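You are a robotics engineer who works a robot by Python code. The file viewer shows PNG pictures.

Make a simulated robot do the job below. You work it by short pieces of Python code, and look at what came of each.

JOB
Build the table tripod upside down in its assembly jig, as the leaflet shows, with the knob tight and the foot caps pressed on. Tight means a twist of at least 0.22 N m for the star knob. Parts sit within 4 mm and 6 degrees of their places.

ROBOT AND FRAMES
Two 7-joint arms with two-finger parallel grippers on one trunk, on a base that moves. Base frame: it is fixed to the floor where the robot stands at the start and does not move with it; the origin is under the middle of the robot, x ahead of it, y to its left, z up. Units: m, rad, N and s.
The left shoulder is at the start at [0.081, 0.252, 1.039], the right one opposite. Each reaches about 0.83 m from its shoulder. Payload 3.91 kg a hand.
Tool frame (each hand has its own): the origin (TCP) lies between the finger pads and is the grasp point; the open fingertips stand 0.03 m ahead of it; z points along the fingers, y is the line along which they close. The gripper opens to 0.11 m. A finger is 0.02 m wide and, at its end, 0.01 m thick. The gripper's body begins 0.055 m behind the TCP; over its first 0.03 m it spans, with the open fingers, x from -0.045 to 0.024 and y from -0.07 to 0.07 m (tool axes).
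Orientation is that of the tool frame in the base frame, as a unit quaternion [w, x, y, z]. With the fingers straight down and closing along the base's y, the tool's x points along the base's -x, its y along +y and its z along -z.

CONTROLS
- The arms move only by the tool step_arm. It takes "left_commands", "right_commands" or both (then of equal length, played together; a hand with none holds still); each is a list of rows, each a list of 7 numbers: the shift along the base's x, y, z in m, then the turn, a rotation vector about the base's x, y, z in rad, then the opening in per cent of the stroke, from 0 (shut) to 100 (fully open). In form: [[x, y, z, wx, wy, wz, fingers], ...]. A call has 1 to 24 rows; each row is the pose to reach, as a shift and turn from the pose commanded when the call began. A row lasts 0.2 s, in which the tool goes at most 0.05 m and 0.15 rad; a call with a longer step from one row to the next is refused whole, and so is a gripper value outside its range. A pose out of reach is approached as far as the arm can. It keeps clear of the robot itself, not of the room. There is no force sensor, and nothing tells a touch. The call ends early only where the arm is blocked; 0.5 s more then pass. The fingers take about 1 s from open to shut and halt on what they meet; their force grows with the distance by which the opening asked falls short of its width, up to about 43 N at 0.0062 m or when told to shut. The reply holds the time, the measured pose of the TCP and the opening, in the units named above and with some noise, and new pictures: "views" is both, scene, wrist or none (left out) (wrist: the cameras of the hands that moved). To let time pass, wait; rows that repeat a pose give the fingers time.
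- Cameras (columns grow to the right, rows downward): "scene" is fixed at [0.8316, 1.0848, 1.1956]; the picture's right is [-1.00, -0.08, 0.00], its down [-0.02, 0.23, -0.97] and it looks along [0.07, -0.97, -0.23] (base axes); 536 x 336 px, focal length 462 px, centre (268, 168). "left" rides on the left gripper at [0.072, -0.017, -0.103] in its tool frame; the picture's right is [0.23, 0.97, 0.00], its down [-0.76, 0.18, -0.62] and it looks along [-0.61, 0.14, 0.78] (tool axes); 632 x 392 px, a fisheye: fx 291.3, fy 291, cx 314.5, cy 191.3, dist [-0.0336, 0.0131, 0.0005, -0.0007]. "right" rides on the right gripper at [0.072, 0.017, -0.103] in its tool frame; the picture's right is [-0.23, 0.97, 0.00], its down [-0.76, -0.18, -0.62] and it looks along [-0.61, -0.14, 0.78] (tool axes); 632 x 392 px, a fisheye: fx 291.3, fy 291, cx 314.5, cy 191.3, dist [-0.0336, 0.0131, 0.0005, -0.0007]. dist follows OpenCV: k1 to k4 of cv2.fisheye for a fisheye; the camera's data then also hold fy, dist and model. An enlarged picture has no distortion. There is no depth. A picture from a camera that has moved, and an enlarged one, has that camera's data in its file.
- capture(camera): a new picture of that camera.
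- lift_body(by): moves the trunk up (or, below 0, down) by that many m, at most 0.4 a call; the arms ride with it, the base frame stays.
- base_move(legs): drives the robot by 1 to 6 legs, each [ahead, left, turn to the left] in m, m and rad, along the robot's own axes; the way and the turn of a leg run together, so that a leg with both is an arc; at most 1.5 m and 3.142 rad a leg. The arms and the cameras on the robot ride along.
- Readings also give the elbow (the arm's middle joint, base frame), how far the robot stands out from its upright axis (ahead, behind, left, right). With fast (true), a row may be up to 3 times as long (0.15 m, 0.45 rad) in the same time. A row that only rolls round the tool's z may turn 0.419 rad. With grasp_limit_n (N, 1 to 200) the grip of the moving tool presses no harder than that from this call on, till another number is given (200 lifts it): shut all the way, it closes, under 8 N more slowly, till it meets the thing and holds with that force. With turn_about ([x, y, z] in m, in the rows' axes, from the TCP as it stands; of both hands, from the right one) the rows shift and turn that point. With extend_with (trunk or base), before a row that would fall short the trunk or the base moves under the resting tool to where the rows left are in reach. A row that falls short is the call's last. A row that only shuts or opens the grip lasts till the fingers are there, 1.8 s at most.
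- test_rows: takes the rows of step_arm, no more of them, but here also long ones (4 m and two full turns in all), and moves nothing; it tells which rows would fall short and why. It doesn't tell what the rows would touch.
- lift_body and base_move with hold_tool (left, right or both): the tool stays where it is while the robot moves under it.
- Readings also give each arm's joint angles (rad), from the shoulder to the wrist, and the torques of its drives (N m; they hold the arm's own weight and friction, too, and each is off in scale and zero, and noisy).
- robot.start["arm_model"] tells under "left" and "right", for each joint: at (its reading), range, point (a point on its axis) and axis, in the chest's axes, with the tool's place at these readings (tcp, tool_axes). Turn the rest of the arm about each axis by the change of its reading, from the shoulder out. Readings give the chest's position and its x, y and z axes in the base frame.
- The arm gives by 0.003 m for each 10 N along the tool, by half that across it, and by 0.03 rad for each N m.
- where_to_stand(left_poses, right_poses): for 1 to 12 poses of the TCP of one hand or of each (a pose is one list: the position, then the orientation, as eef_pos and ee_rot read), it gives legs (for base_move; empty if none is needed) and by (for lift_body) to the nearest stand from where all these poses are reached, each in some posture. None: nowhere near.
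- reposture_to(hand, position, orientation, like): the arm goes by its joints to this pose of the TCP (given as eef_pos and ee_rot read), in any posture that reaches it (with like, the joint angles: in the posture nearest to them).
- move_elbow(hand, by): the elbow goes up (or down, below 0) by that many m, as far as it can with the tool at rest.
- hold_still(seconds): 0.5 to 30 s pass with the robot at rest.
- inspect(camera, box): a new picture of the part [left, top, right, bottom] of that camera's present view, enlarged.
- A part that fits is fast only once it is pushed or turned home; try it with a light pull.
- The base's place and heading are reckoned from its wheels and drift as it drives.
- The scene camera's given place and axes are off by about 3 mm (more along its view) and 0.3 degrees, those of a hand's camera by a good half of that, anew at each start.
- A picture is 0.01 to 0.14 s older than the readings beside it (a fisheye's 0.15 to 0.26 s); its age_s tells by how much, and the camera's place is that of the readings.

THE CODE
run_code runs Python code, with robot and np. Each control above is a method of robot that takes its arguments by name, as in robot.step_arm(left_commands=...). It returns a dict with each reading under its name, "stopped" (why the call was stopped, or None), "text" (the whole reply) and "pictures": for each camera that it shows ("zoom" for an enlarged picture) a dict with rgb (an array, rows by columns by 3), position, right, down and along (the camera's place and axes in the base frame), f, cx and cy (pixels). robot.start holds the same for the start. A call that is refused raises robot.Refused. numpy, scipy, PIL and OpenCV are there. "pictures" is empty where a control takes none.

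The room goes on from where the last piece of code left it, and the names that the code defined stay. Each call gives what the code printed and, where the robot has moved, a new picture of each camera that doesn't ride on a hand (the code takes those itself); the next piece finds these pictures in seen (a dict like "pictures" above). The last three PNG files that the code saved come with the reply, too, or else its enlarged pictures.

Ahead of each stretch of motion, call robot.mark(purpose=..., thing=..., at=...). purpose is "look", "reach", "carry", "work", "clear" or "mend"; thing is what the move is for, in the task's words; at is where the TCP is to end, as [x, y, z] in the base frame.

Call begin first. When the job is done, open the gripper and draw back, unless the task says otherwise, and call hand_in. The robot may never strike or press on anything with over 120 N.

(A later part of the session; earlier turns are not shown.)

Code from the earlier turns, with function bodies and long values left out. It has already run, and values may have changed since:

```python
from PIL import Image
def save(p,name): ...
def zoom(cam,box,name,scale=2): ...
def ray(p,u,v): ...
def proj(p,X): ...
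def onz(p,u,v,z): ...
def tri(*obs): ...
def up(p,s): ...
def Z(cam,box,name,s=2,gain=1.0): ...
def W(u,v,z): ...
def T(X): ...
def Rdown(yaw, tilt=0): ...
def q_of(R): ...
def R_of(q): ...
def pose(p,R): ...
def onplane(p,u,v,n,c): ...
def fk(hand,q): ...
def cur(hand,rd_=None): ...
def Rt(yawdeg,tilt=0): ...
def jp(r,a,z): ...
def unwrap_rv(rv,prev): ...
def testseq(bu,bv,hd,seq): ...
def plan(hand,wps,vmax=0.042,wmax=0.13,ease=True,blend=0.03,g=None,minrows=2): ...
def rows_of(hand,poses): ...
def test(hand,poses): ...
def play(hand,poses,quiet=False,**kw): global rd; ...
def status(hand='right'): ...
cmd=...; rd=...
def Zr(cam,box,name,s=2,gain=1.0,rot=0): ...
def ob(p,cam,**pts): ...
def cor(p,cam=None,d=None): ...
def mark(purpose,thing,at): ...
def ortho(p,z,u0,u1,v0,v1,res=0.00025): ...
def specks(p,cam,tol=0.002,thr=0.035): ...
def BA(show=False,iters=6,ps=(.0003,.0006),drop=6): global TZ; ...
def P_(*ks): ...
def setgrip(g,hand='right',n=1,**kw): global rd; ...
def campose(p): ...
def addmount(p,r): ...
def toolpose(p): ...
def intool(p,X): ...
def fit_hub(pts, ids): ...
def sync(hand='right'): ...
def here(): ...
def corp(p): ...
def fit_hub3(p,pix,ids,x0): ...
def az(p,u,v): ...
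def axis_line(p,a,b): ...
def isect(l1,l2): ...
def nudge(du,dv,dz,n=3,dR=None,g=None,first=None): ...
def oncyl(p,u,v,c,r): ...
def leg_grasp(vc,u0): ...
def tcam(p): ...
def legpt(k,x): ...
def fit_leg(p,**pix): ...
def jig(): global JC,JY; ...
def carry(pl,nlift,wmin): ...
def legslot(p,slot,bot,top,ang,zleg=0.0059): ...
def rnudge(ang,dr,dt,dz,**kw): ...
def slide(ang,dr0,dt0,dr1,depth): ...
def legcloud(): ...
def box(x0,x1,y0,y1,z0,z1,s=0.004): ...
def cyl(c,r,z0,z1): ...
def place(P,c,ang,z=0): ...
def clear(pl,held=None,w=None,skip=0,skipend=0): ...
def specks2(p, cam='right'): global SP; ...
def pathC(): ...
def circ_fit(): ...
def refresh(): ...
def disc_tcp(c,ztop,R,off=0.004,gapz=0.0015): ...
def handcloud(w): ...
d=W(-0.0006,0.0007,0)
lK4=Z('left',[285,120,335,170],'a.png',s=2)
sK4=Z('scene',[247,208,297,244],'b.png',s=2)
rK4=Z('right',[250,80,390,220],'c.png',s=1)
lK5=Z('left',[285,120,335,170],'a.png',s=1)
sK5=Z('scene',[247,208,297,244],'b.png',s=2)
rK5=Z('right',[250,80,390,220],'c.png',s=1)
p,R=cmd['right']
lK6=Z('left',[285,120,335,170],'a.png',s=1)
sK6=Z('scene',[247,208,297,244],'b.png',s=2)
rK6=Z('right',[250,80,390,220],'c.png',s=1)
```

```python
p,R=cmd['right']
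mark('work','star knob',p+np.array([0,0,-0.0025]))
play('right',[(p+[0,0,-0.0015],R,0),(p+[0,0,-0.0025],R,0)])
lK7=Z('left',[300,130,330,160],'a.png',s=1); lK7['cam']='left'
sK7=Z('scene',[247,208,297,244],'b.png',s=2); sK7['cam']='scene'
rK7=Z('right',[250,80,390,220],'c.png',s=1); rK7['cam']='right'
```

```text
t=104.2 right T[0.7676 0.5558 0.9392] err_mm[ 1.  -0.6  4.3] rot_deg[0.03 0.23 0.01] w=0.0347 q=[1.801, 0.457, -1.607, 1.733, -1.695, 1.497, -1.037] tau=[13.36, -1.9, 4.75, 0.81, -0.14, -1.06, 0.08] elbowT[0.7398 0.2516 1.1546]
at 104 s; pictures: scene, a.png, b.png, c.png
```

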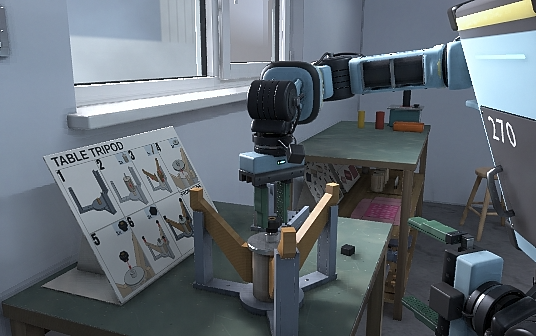

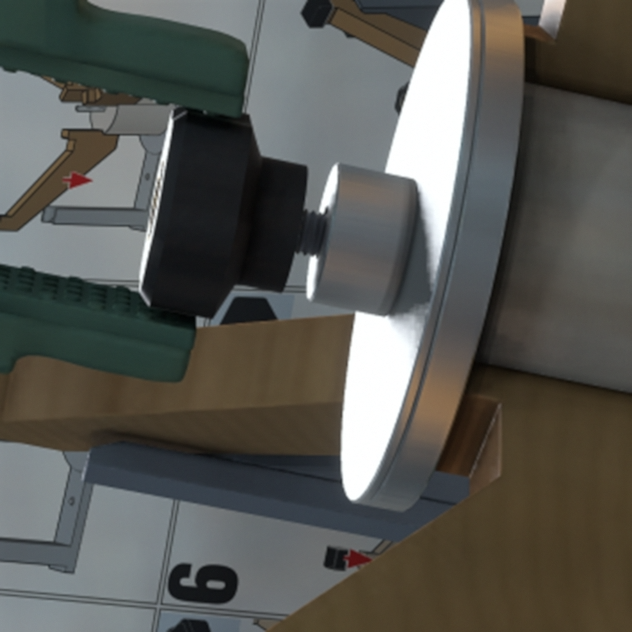

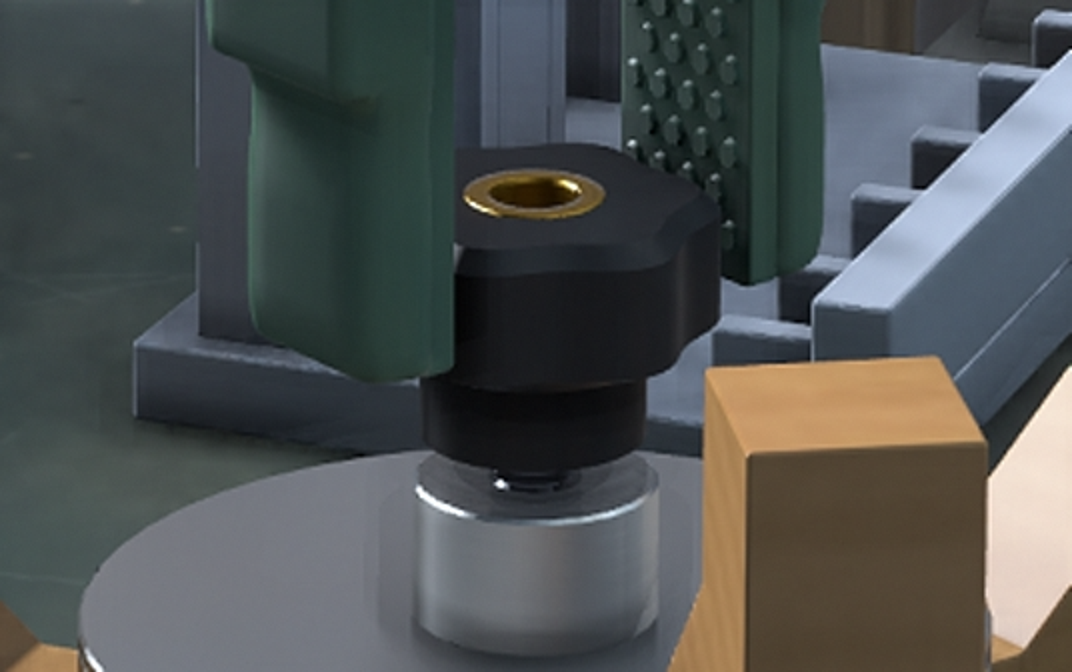

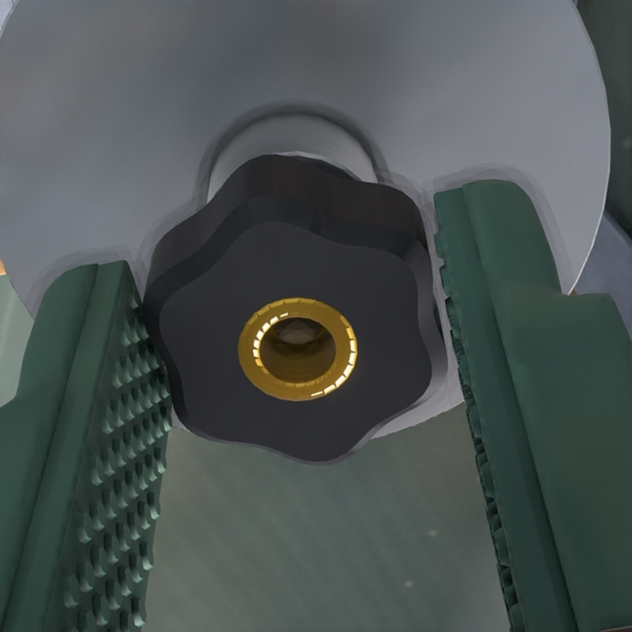

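```python
KO=np.array([-0.0012,0.0002,0])
p,R=cmd['right']; KA=p+R.apply(KO); kyaw=-30.5
def yaw_of(R):
    x=T(R.apply([-1,0,0])); return np.degrees(np.arctan2(x[1],x[0]))
print(yaw_of(R), T(KA)); kyaw=yaw_of(R)
def spin_rows(y0,y1,z0,z1,g,step=0.27,ko=None,ease=True):
    ko=KO if ko is None else ko
    a=abs(np.radians(y1-y0)); n=max(1,int(np.ceil(a/step)))
    if ease and n>=3:
        n+=1; w=np.ones(n); w[0]=w[-1]=0.5
    else: w=np.ones(n)
    f=np.cumsum(w)/w.sum(); out=[]
    for k in f:
        Rk=Rt(y0+(y1-y0)*k); pk=KA-Rk.apply(ko); pk[2]=z0+(z1-z0)*k
        out.append((pk,Rk,g))
    return out
print((Rt(kyaw)*R.inv()).magnitude())
z0=p[2]
pl=spin_rows(kyaw,kyaw-120,z0,z0,0)
print(test('right',pl))
mark('work','star knob',pl[-1][0])
try:
    play('right',pl)
except robot.Refused as e:
    print('refused',e)
    pl=spin_rows(kyaw,kyaw-120,z0,z0,0,step=0.145); play('right',pl)
kyaw-=120
lK8=Z('left',[300,130,330,160],'a.png',s=1); lK8['cam']='left'
sK8=Z('scene',[247,208,297,244],'b.png',s=2); sK8['cam']='scene'
rK8=Z('right',[250,80,390,220],'c.png',s=1); rK8['cam']='right'
```

```text
-30.499999999999993 [0.7677 0.5559 0.9349]
0.0
every row is in reach
t=106.4 right T[0.7678 0.5553 0.939 ] err_mm[-0.9 -1.4  4.1] rot_deg[0.   0.   0.51] w=0.0347 q=[1.756, 0.457, -1.536, 1.731, -1.733, 1.553, 1.04] tau=[13.49, -0.31, 5.78, 0.13, -0.55, -0.63, -0.02] elbowT[0.7395 0.2524 1.1355]
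at 106 s; pictures: scene, a.png, b.png, c.png
```

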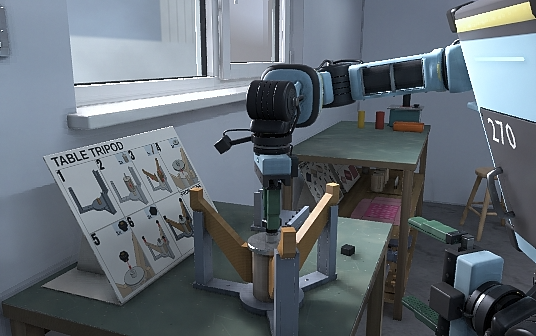

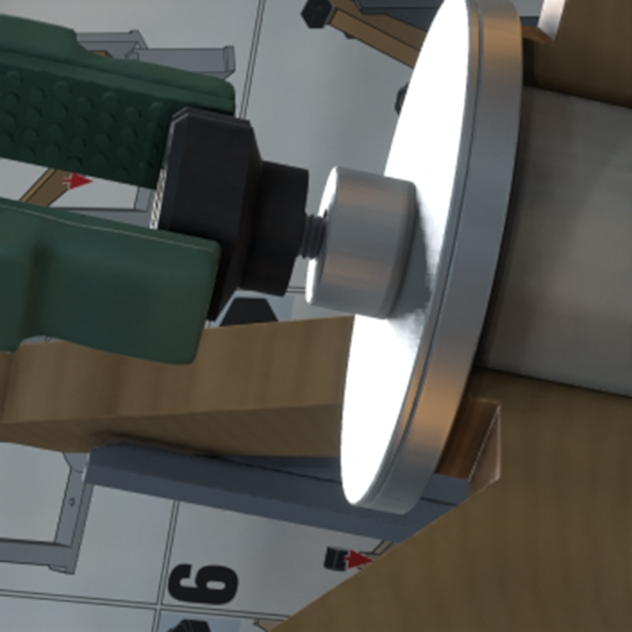

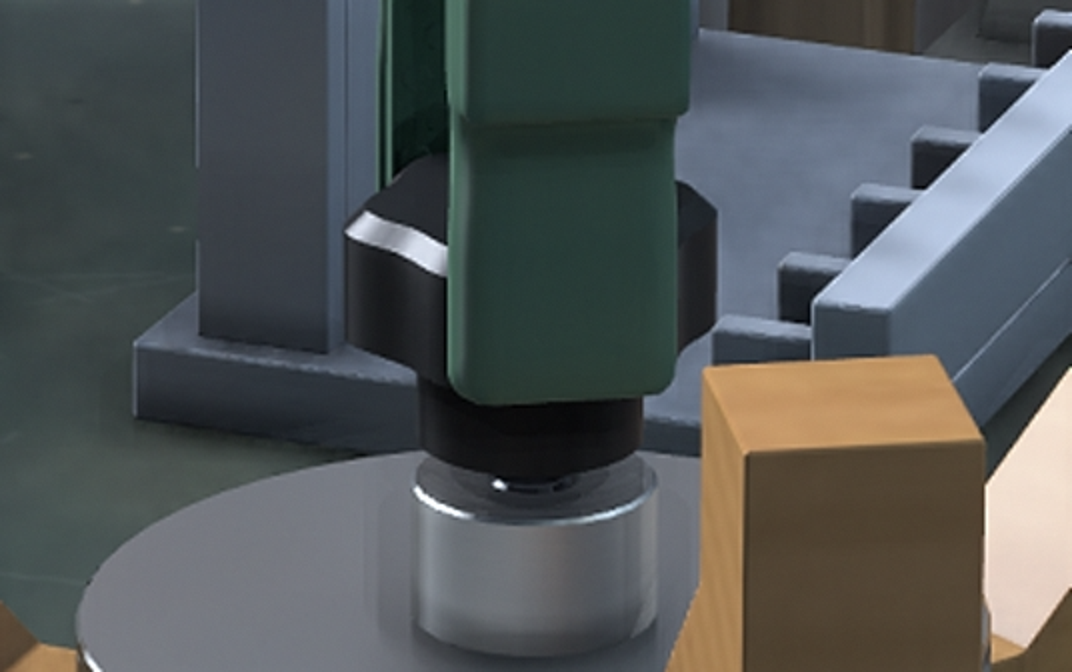

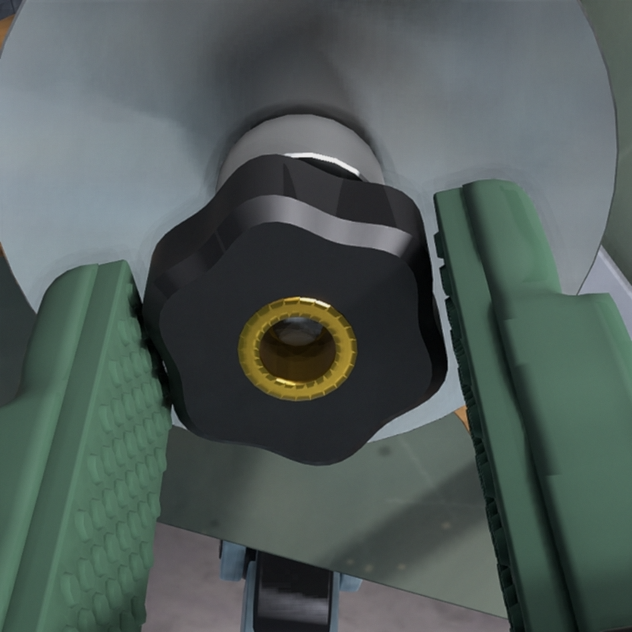

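```python
pl=spin_rows(kyaw,kyaw-102,z0,z0,0,step=0.33)
print(test('right',pl))
mark('work','star knob',pl[-1][0])
play('right',pl); kyaw-=102
lK9=Z('left',[300,130,330,160],'a.png',s=1); lK9['cam']='left'
sK9=Z('scene',[247,208,297,244],'b.png',s=2); sK9['cam']='scene'
import cv2
def rotl(p):
    im=p['rgb']; M=cv2.getRotationMatrix2D((315,232),9.5,3); M[:,2]+=np.array([300-315,260-232])
    return cv2.warpAffine(im,M,(600,520),flags=cv2.INTER_CUBIC)
Image.fromarray(np.hstack([rotl(x) for x in (lK7,lK8,lK9)])).save('c.png')
```

```text
every row is in reach
t=108.2 right T[0.7681 0.5552 0.9383] err_mm[-0.2  0.4  3.4] rot_deg[0.   0.   0.27] w=0.0347 q=[1.67, 0.456, -1.429, 1.737, -1.798, 1.634, 2.808] tau=[13.52, 1.06, 4.97, 0.92, -0.67, -0.22, 0.06] elbowT[0.7342 0.2497 1.1168]
at 108 s; pictures: scene, a.png, b.png, c.png
```

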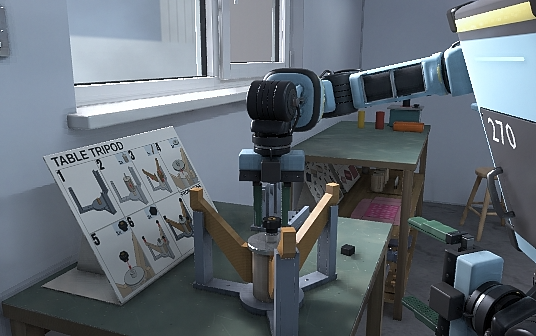

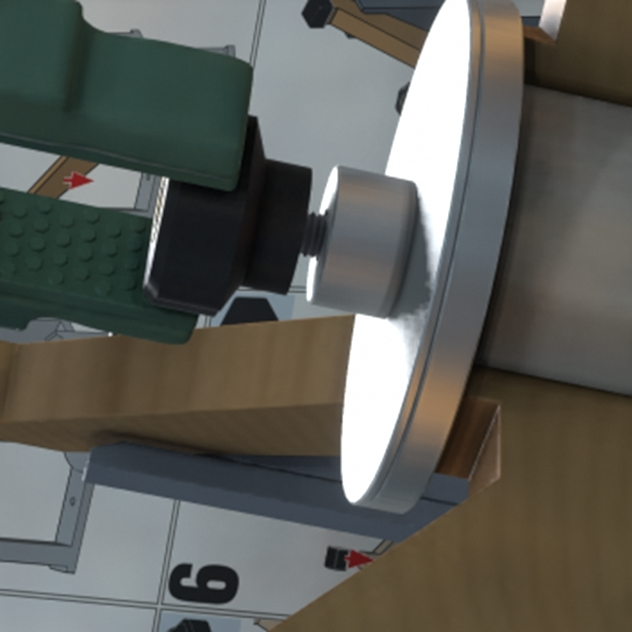

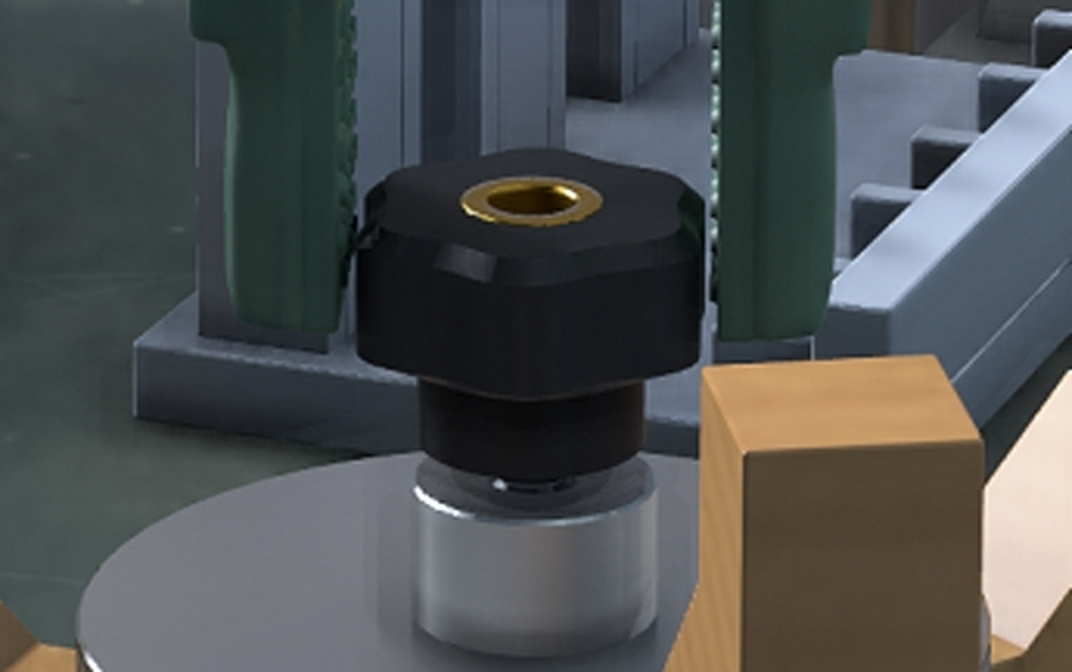

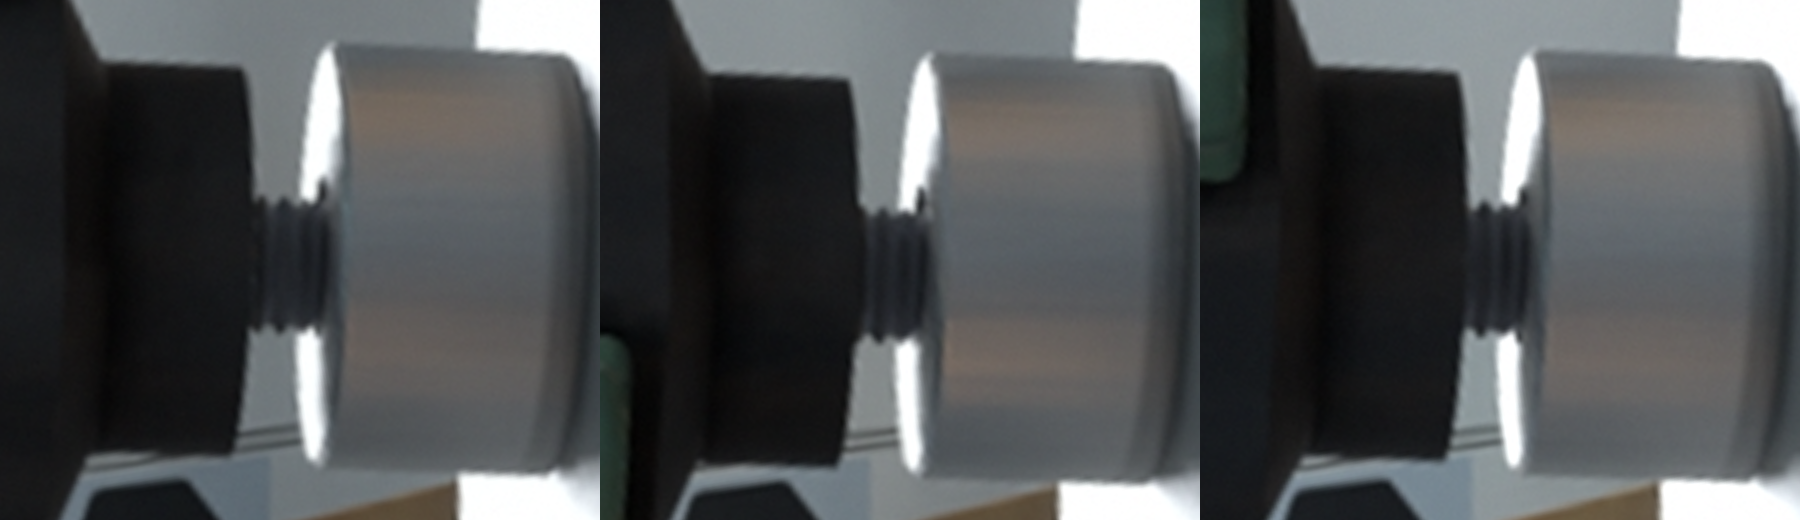

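```python
def gap(p):
    im=rotl(p).astype(float).mean(2); out=[]
    for r0,r1 in ((110,150),(380,420)):
        pr=im[r0:r1].mean(0)
        xk=200+np.argmax(pr[200:]>62)
        d=np.diff(cv2.GaussianBlur(pr[None],(0,0),1.5)[0]); xd=322+np.argmin(d[322:365])
        out.append((xk,xd))
    return out,np.mean([b-a for a,b in out])/17.8
print([gap(x) for x in (lK7,lK8,lK9)])
KO2=np.array([0,0.0002,0])
def rewind(deg=300):
    global kyaw,KO
    p,R=cmd['right']; KO=KO2
    pl=[(p,R,45)]+spin_rows(kyaw,kyaw+deg,p[2],p[2],45,step=0.40)
    mark('reach','star knob',pl[-1][0])
    ok=play('right',pl); kyaw+=deg; return ok
def stroke(deg=300,step=0.34,close=True,dz=None):
    global kyaw
    p,R=cmd['right']; dz=-0.00125*deg/360 if dz is None else dz
    pl=([(p,R,0)] if close else [])+spin_rows(kyaw,kyaw-deg,p[2],p[2]+dz,0,step=step)
    mark('work','star knob',pl[-1][0])
    ok=play('right',pl); kyaw-=deg; return ok
print(kyaw)
rewind()
lKa=Z('left',[300,130,330,160],'a.png',s=1); lKa['cam']='left'
sKa=Z('scene',[247,208,297,244],'b.png',s=2); sKa['cam']='scene'
rKa=Z('right',[250,80,390,220],'c.png',s=1); rKa['cam']='right'
print(gap(lKa))
```

```text
[([(np.int64(251), np.int64(340)), (np.int64(242), np.int64(322))], np.float64(4.747191011235955)), ([(np.int64(255), np.int64(338)), (np.int64(249), np.int64(322))], np.float64(4.382022471910112)), ([(np.int64(264), np.int64(340)), (np.int64(255), np.int64(322))], np.float64(4.01685393258427))]
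-252.5
t=112.2 right T[0.7683 0.5556 0.9344] err_mm[ 0.4 -0.2 -0.5] rot_deg[0.  0.  0.4] w=0.0499 q=[1.834, 0.457, -1.658, 1.73, -1.672, 1.459, -2.405] tau=[16.05, -0.6, 7.02, 1.08, 0.01, 0.04, -0.08] elbowT[0.7425 0.2494 1.1598]
([(np.int64(262), np.int64(337)), (np.int64(253), np.int64(322))], np.float64(4.044943820224719))
at 112 s; pictures: scene, a.png, b.png, c.png
```

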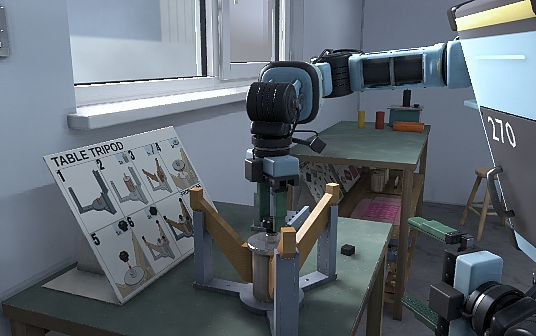

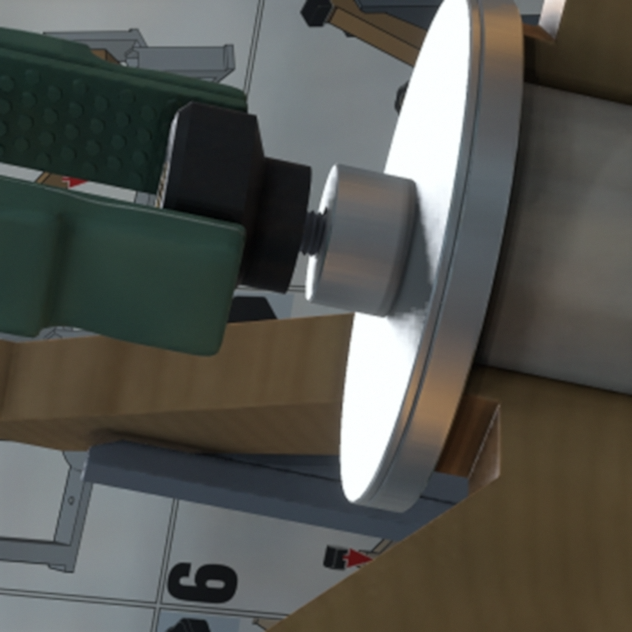

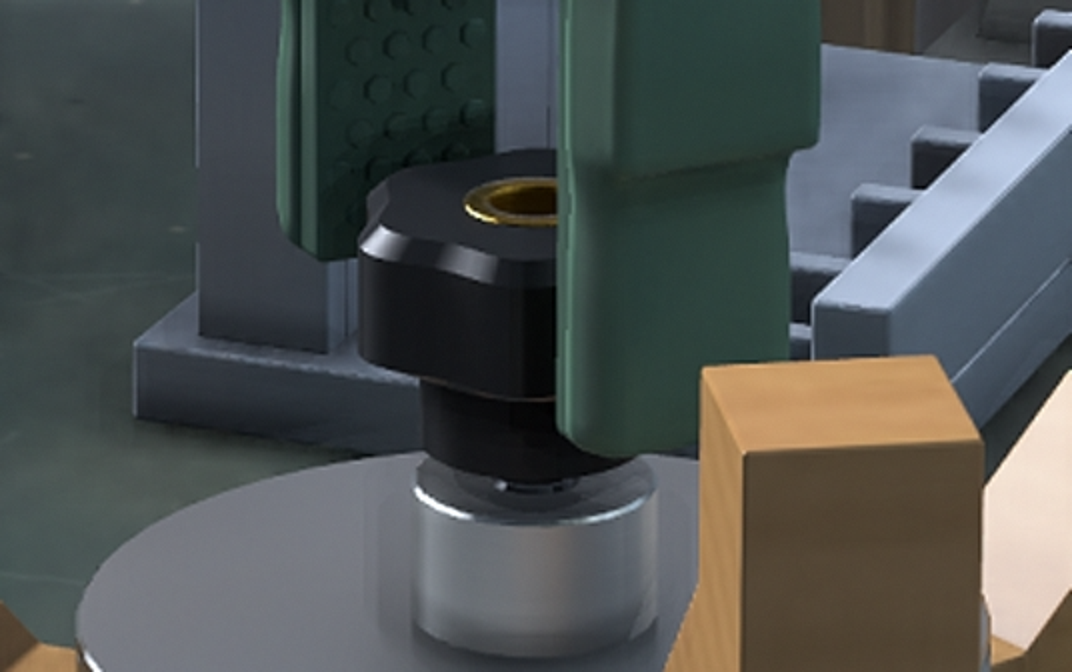

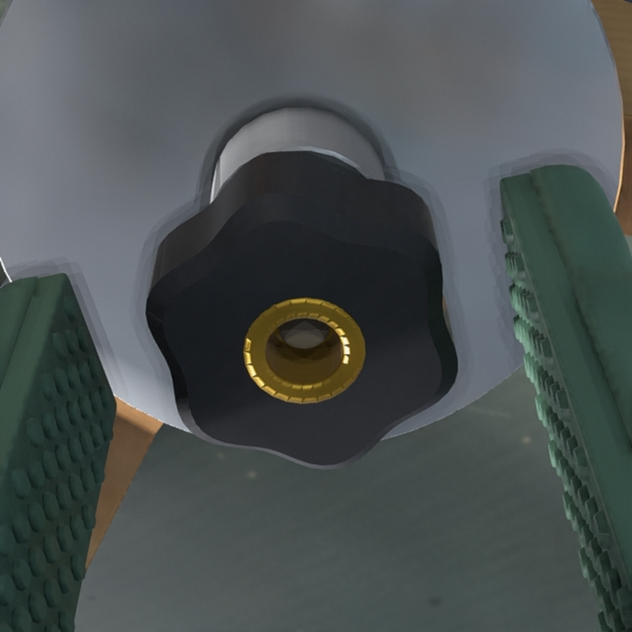

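```python
stroke()
lKb=Z('left',[300,130,330,160],'a.png',s=1); lKb['cam']='left'
sKb=Z('scene',[247,208,297,244],'b.png',s=2); sKb['cam']='scene'
print(gap(lKb))
Image.fromarray(np.hstack([rotl(x) for x in (lK9,lKa,lKb)])).save('c.png')
```

```text
t=116.4 right T[0.7674 0.5548 0.9351] err_mm[-0.5 -1.2  1.2] rot_deg[0.15 0.05 0.27] w=0.0347 q=[1.665, 0.456, -1.436, 1.737, -1.803, 1.621, 2.808] tau=[15.58, 1.69, 7.13, 1.53, -0.3, 0.29, 0.1] elbowT[0.7325 0.2506 1.1185]
([(np.int64(273), np.int64(322)), (np.int64(263), np.int64(322))], np.float64(3.033707865168539))
at 116 s; pictures: scene, a.png, b.png, c.png
```

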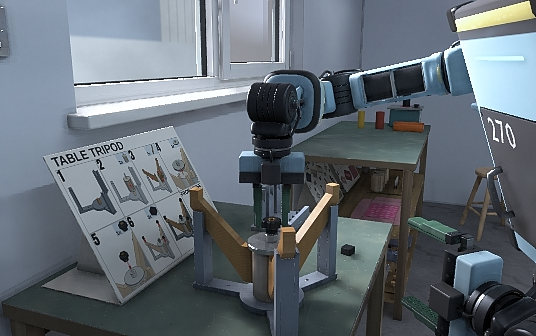

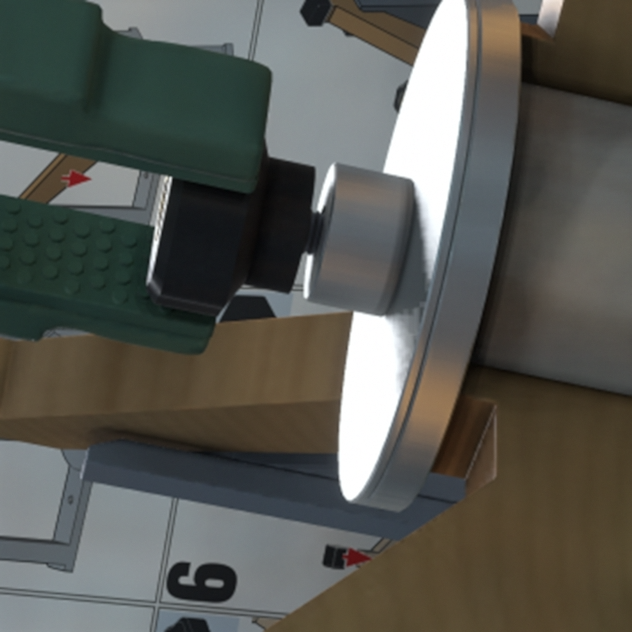

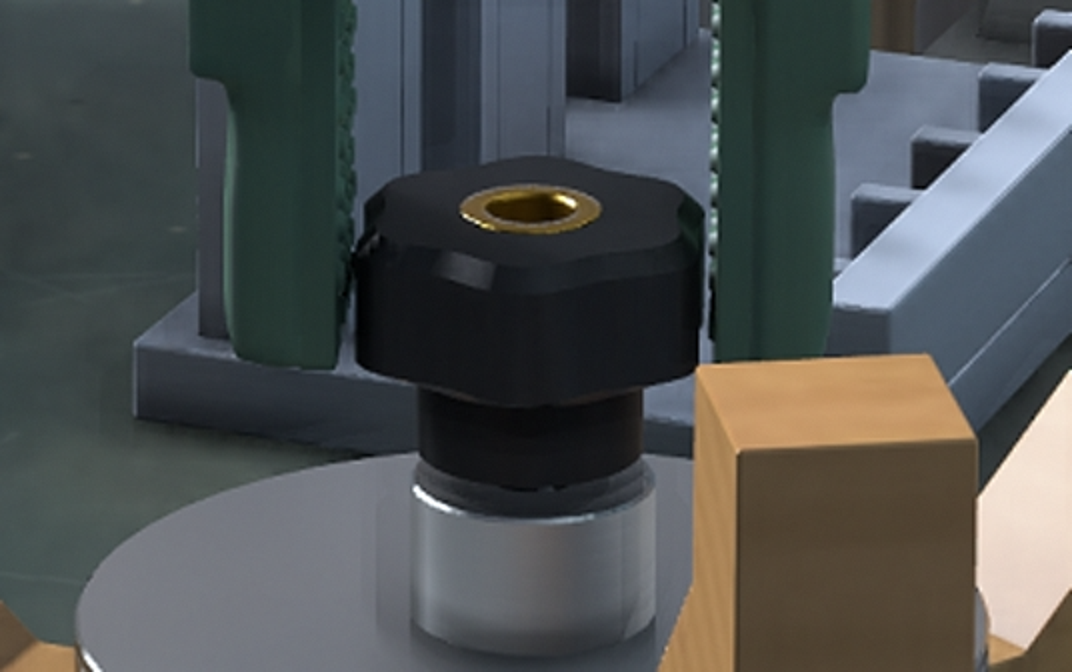

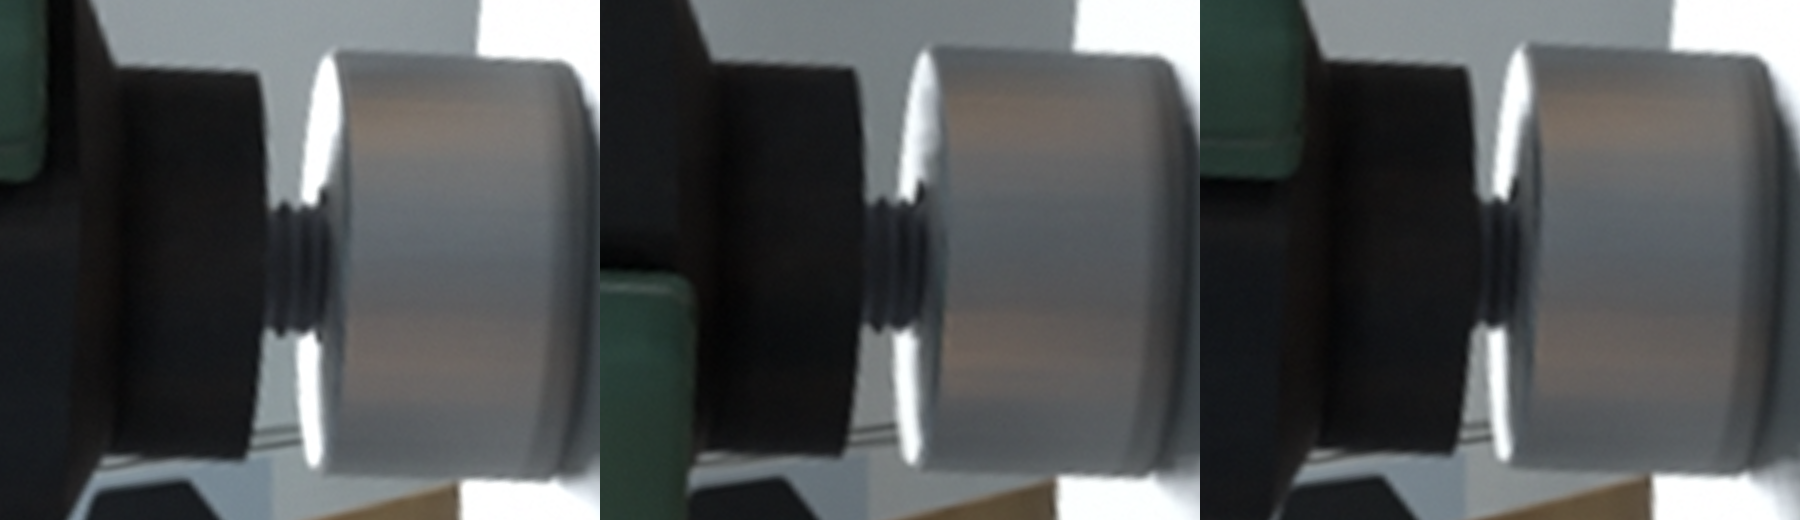

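```python
rewind()
lKc0=Z('left',[300,130,330,160],'a.png',s=1); lKc0['cam']='left'
stroke(dz=-0.0018)
lKc=Z('left',[300,130,330,160],'a.png',s=1); lKc['cam']='left'
sKc=Z('scene',[247,208,297,244],'b.png',s=2); sKc['cam']='scene'
print(gap(lKc0),gap(lKc))
Image.fromarray(np.hstack([rotl(x) for x in (lKb,lKc0,lKc)])).save('c.png')
```

```text
t=120.2 right T[0.7691 0.5549 0.9331] err_mm[ 1.2 -0.9 -0.8] rot_deg[0.04 0.16 0.51] w=0.0496 q=[1.84, 0.456, -1.665, 1.73, -1.67, 1.452, -2.405] tau=[16.0, 0.29, 6.66, 0.78, -0.14, -0.17, -0.03] elbowT[0.7405 0.2494 1.162 ]
t=124.4 right T[0.767  0.5562 0.9329] err_mm[-0.9  0.2  0.8] rot_deg[ 0.26 -0.01  0.27] w=0.0345 q=[1.669, 0.456, -1.443, 1.738, -1.803, 1.616, 2.813] tau=[15.03, 0.91, 5.8, 1.71, -0.26, 0.45, 0.07] elbowT[0.734  0.2486 1.1171]
([(np.int64(280), np.int64(322)), (np.int64(272), np.int64(328))], np.float64(2.752808988764045)) ([(np.int64(297), np.int64(323)), (np.int64(289), np.int64(323))], np.float64(1.6853932584269662))
at 124 s; pictures: scene, a.png, b.png, c.png
```

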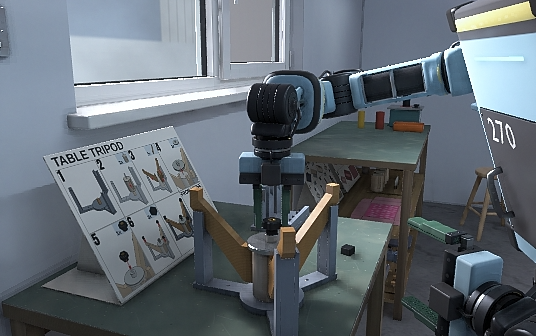

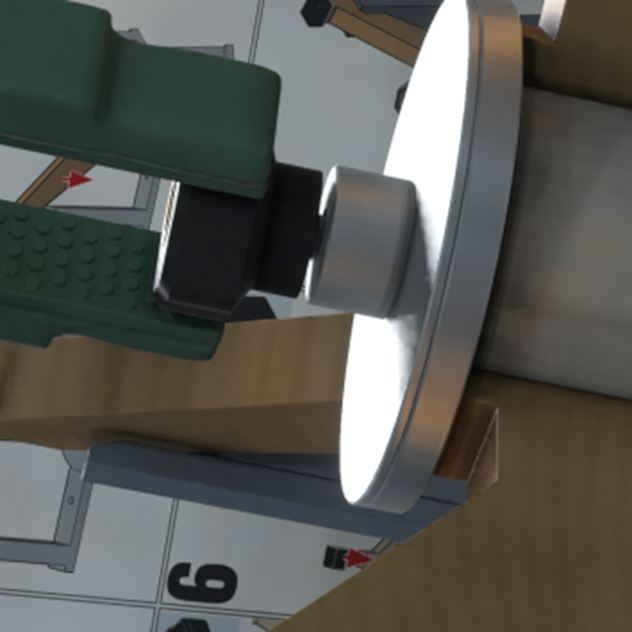

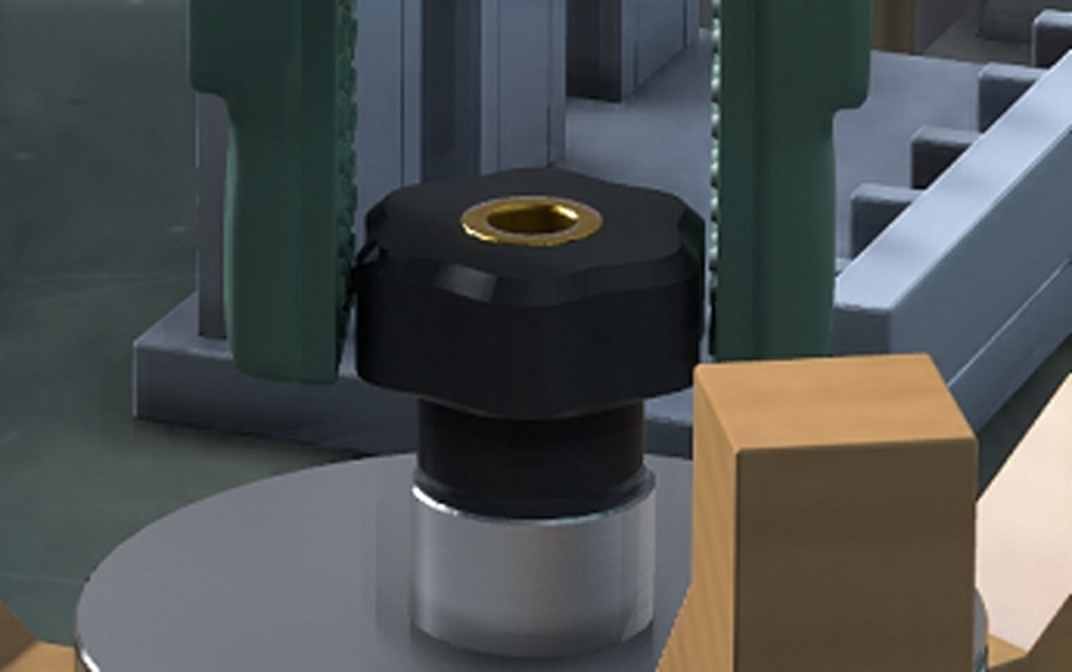

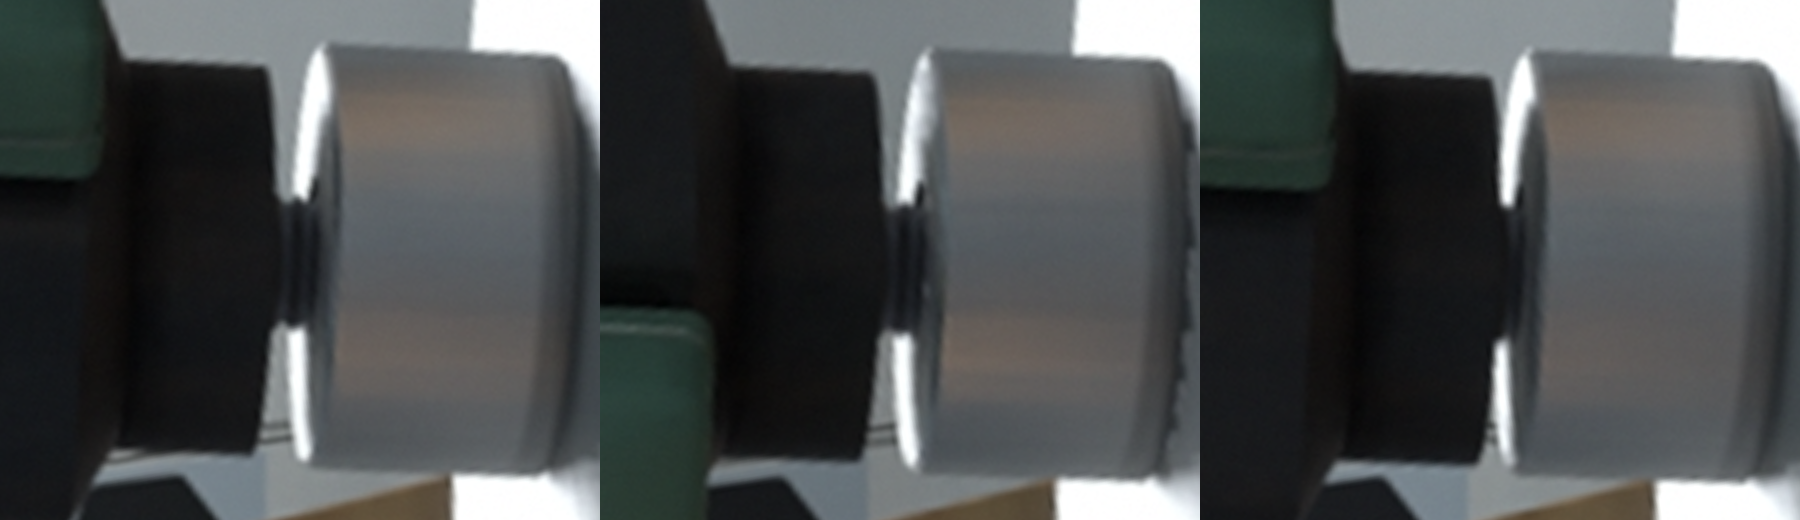

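```python
rewind()
lKd0=Z('left',[300,130,330,160],'a.png',s=1); lKd0['cam']='left'
stroke(dz=-0.0015)
lKd=Z('left',[300,130,330,160],'a.png',s=1); lKd['cam']='left'
sKd=Z('scene',[247,208,297,244],'b.png',s=2); sKd['cam']='scene'
print(gap(lKd0),gap(lKd))
Image.fromarray(np.hstack([rotl(x) for x in (lKc,lKd0,lKd)])).save('c.png')
```

```text
t=128.3 right T[0.7693 0.5553 0.9318] err_mm[ 1.5 -0.5 -0.3] rot_deg[0.1  0.06 0.4 ] w=0.0498 q=[1.845, 0.456, -1.674, 1.731, -1.669, 1.445, -2.402] tau=[15.49, -0.28, 6.98, 1.16, -0.14, -0.12, 0.0] elbowT[0.7413 0.252  1.1631]
t=132.5 right T[0.7671 0.5552 0.9308] err_mm[-0.9 -0.8  0.2] rot_deg[ 0.    0.   -0.05] w=0.0344 q=[1.66, 0.452, -1.442, 1.73, -1.806, 1.616, 2.812] tau=[15.69, -0.22, 7.24, 0.45, -0.62, -0.03, 0.0] elbowT[0.733  0.2477 1.1113]
([(np.int64(296), np.int64(322)), (np.int64(288), np.int64(324))], np.float64(1.7415730337078652)) ([(np.int64(333), np.int64(351)), (np.int64(330), np.int64(358))], np.float64(1.2921348314606742))
at 132 s; pictures: scene, a.png, b.png, c.png
```

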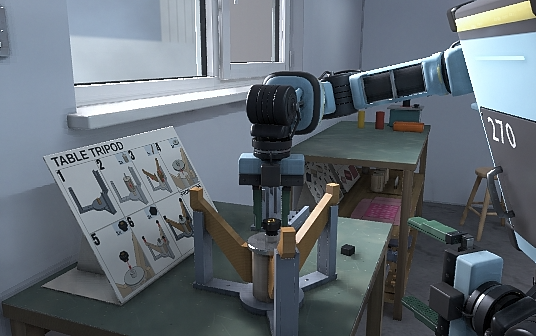

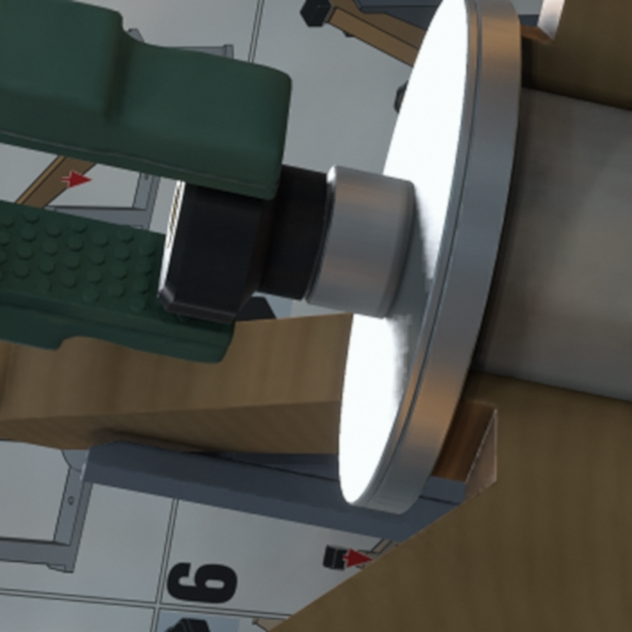

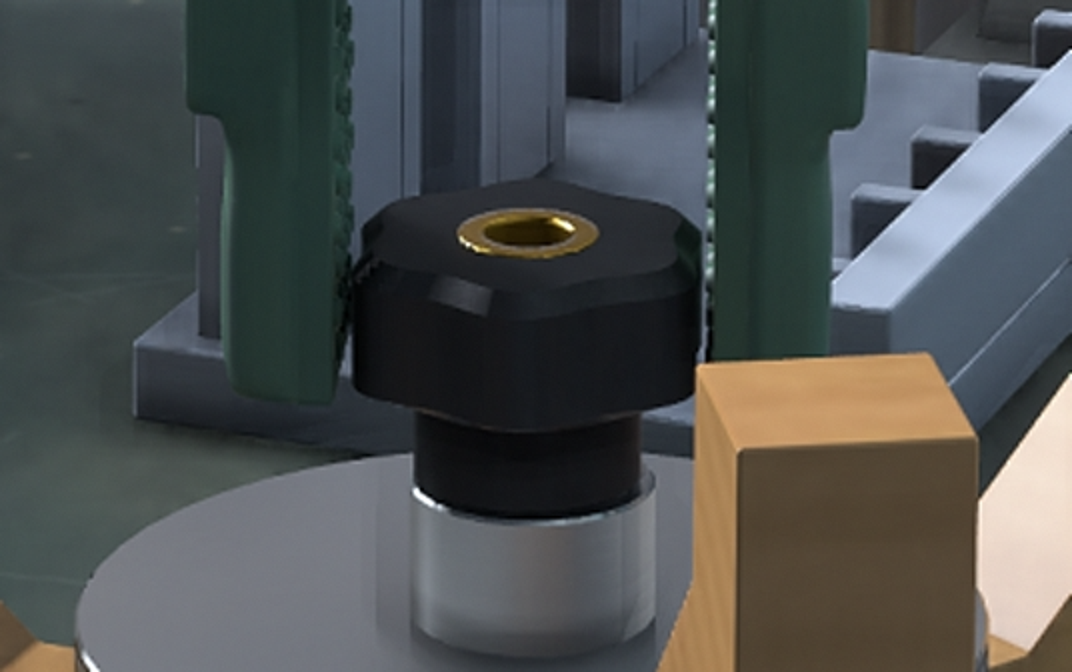

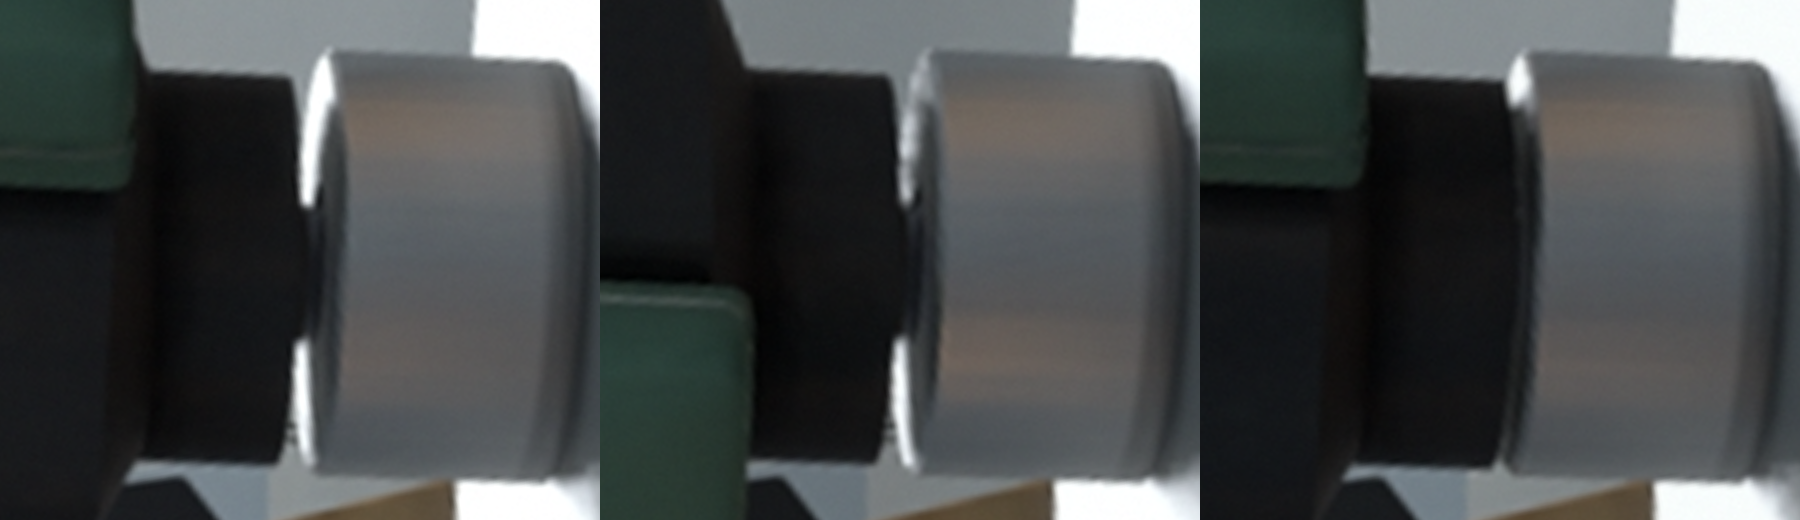

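```python
rewind()
p,R=cmd['right']
pl=[(p,R,0)]+spin_rows(kyaw,kyaw-120,p[2],p[2]-0.0006,0,step=0.3)
mark('work','star knob',pl[-1][0])
play('right',pl,grasp_limit_n=20); kyaw-=120
def t7(): return rd['right_joint torques'][6]
lKe=Z('left',[300,130,330,160],'a.png',s=1); lKe['cam']='left'
sKe=Z('scene',[247,208,297,244],'b.png',s=2); sKe['cam']='scene'
Image.fromarray(np.hstack([rotl(x) for x in (lKc,lKd,lKe)])).save('a.png')
rKe=Z('right',[250,80,390,220],'c.png',s=1); rKe['cam']='right'
```

```text
t=136.3 right T[0.7673 0.555  0.9306] err_mm[-0.5 -0.8  0. ] rot_deg[0.1  0.06 0.4 ] w=0.0499 q=[1.845, 0.456, -1.677, 1.731, -1.67, 1.44, -2.398] tau=[15.28, -0.02, 6.8, 0.6, -0.18, -0.23, 0.01] elbowT[0.7401 0.2519 1.1627]
t=139.4 right T[0.7673 0.5543 0.9304] err_mm[-0.2 -1.5  0.4] rot_deg[-0.04  0.41  0.03] w=0.035 q=[1.799, 0.457, -1.618, 1.728, -1.696, 1.487, -0.309] tau=[15.98, 0.12, 7.72, 0.55, -0.71, -0.41, 0.04] elbowT[0.7384 0.2496 1.1508]
at 139 s; pictures: scene, b.png, a.png, c.png
```

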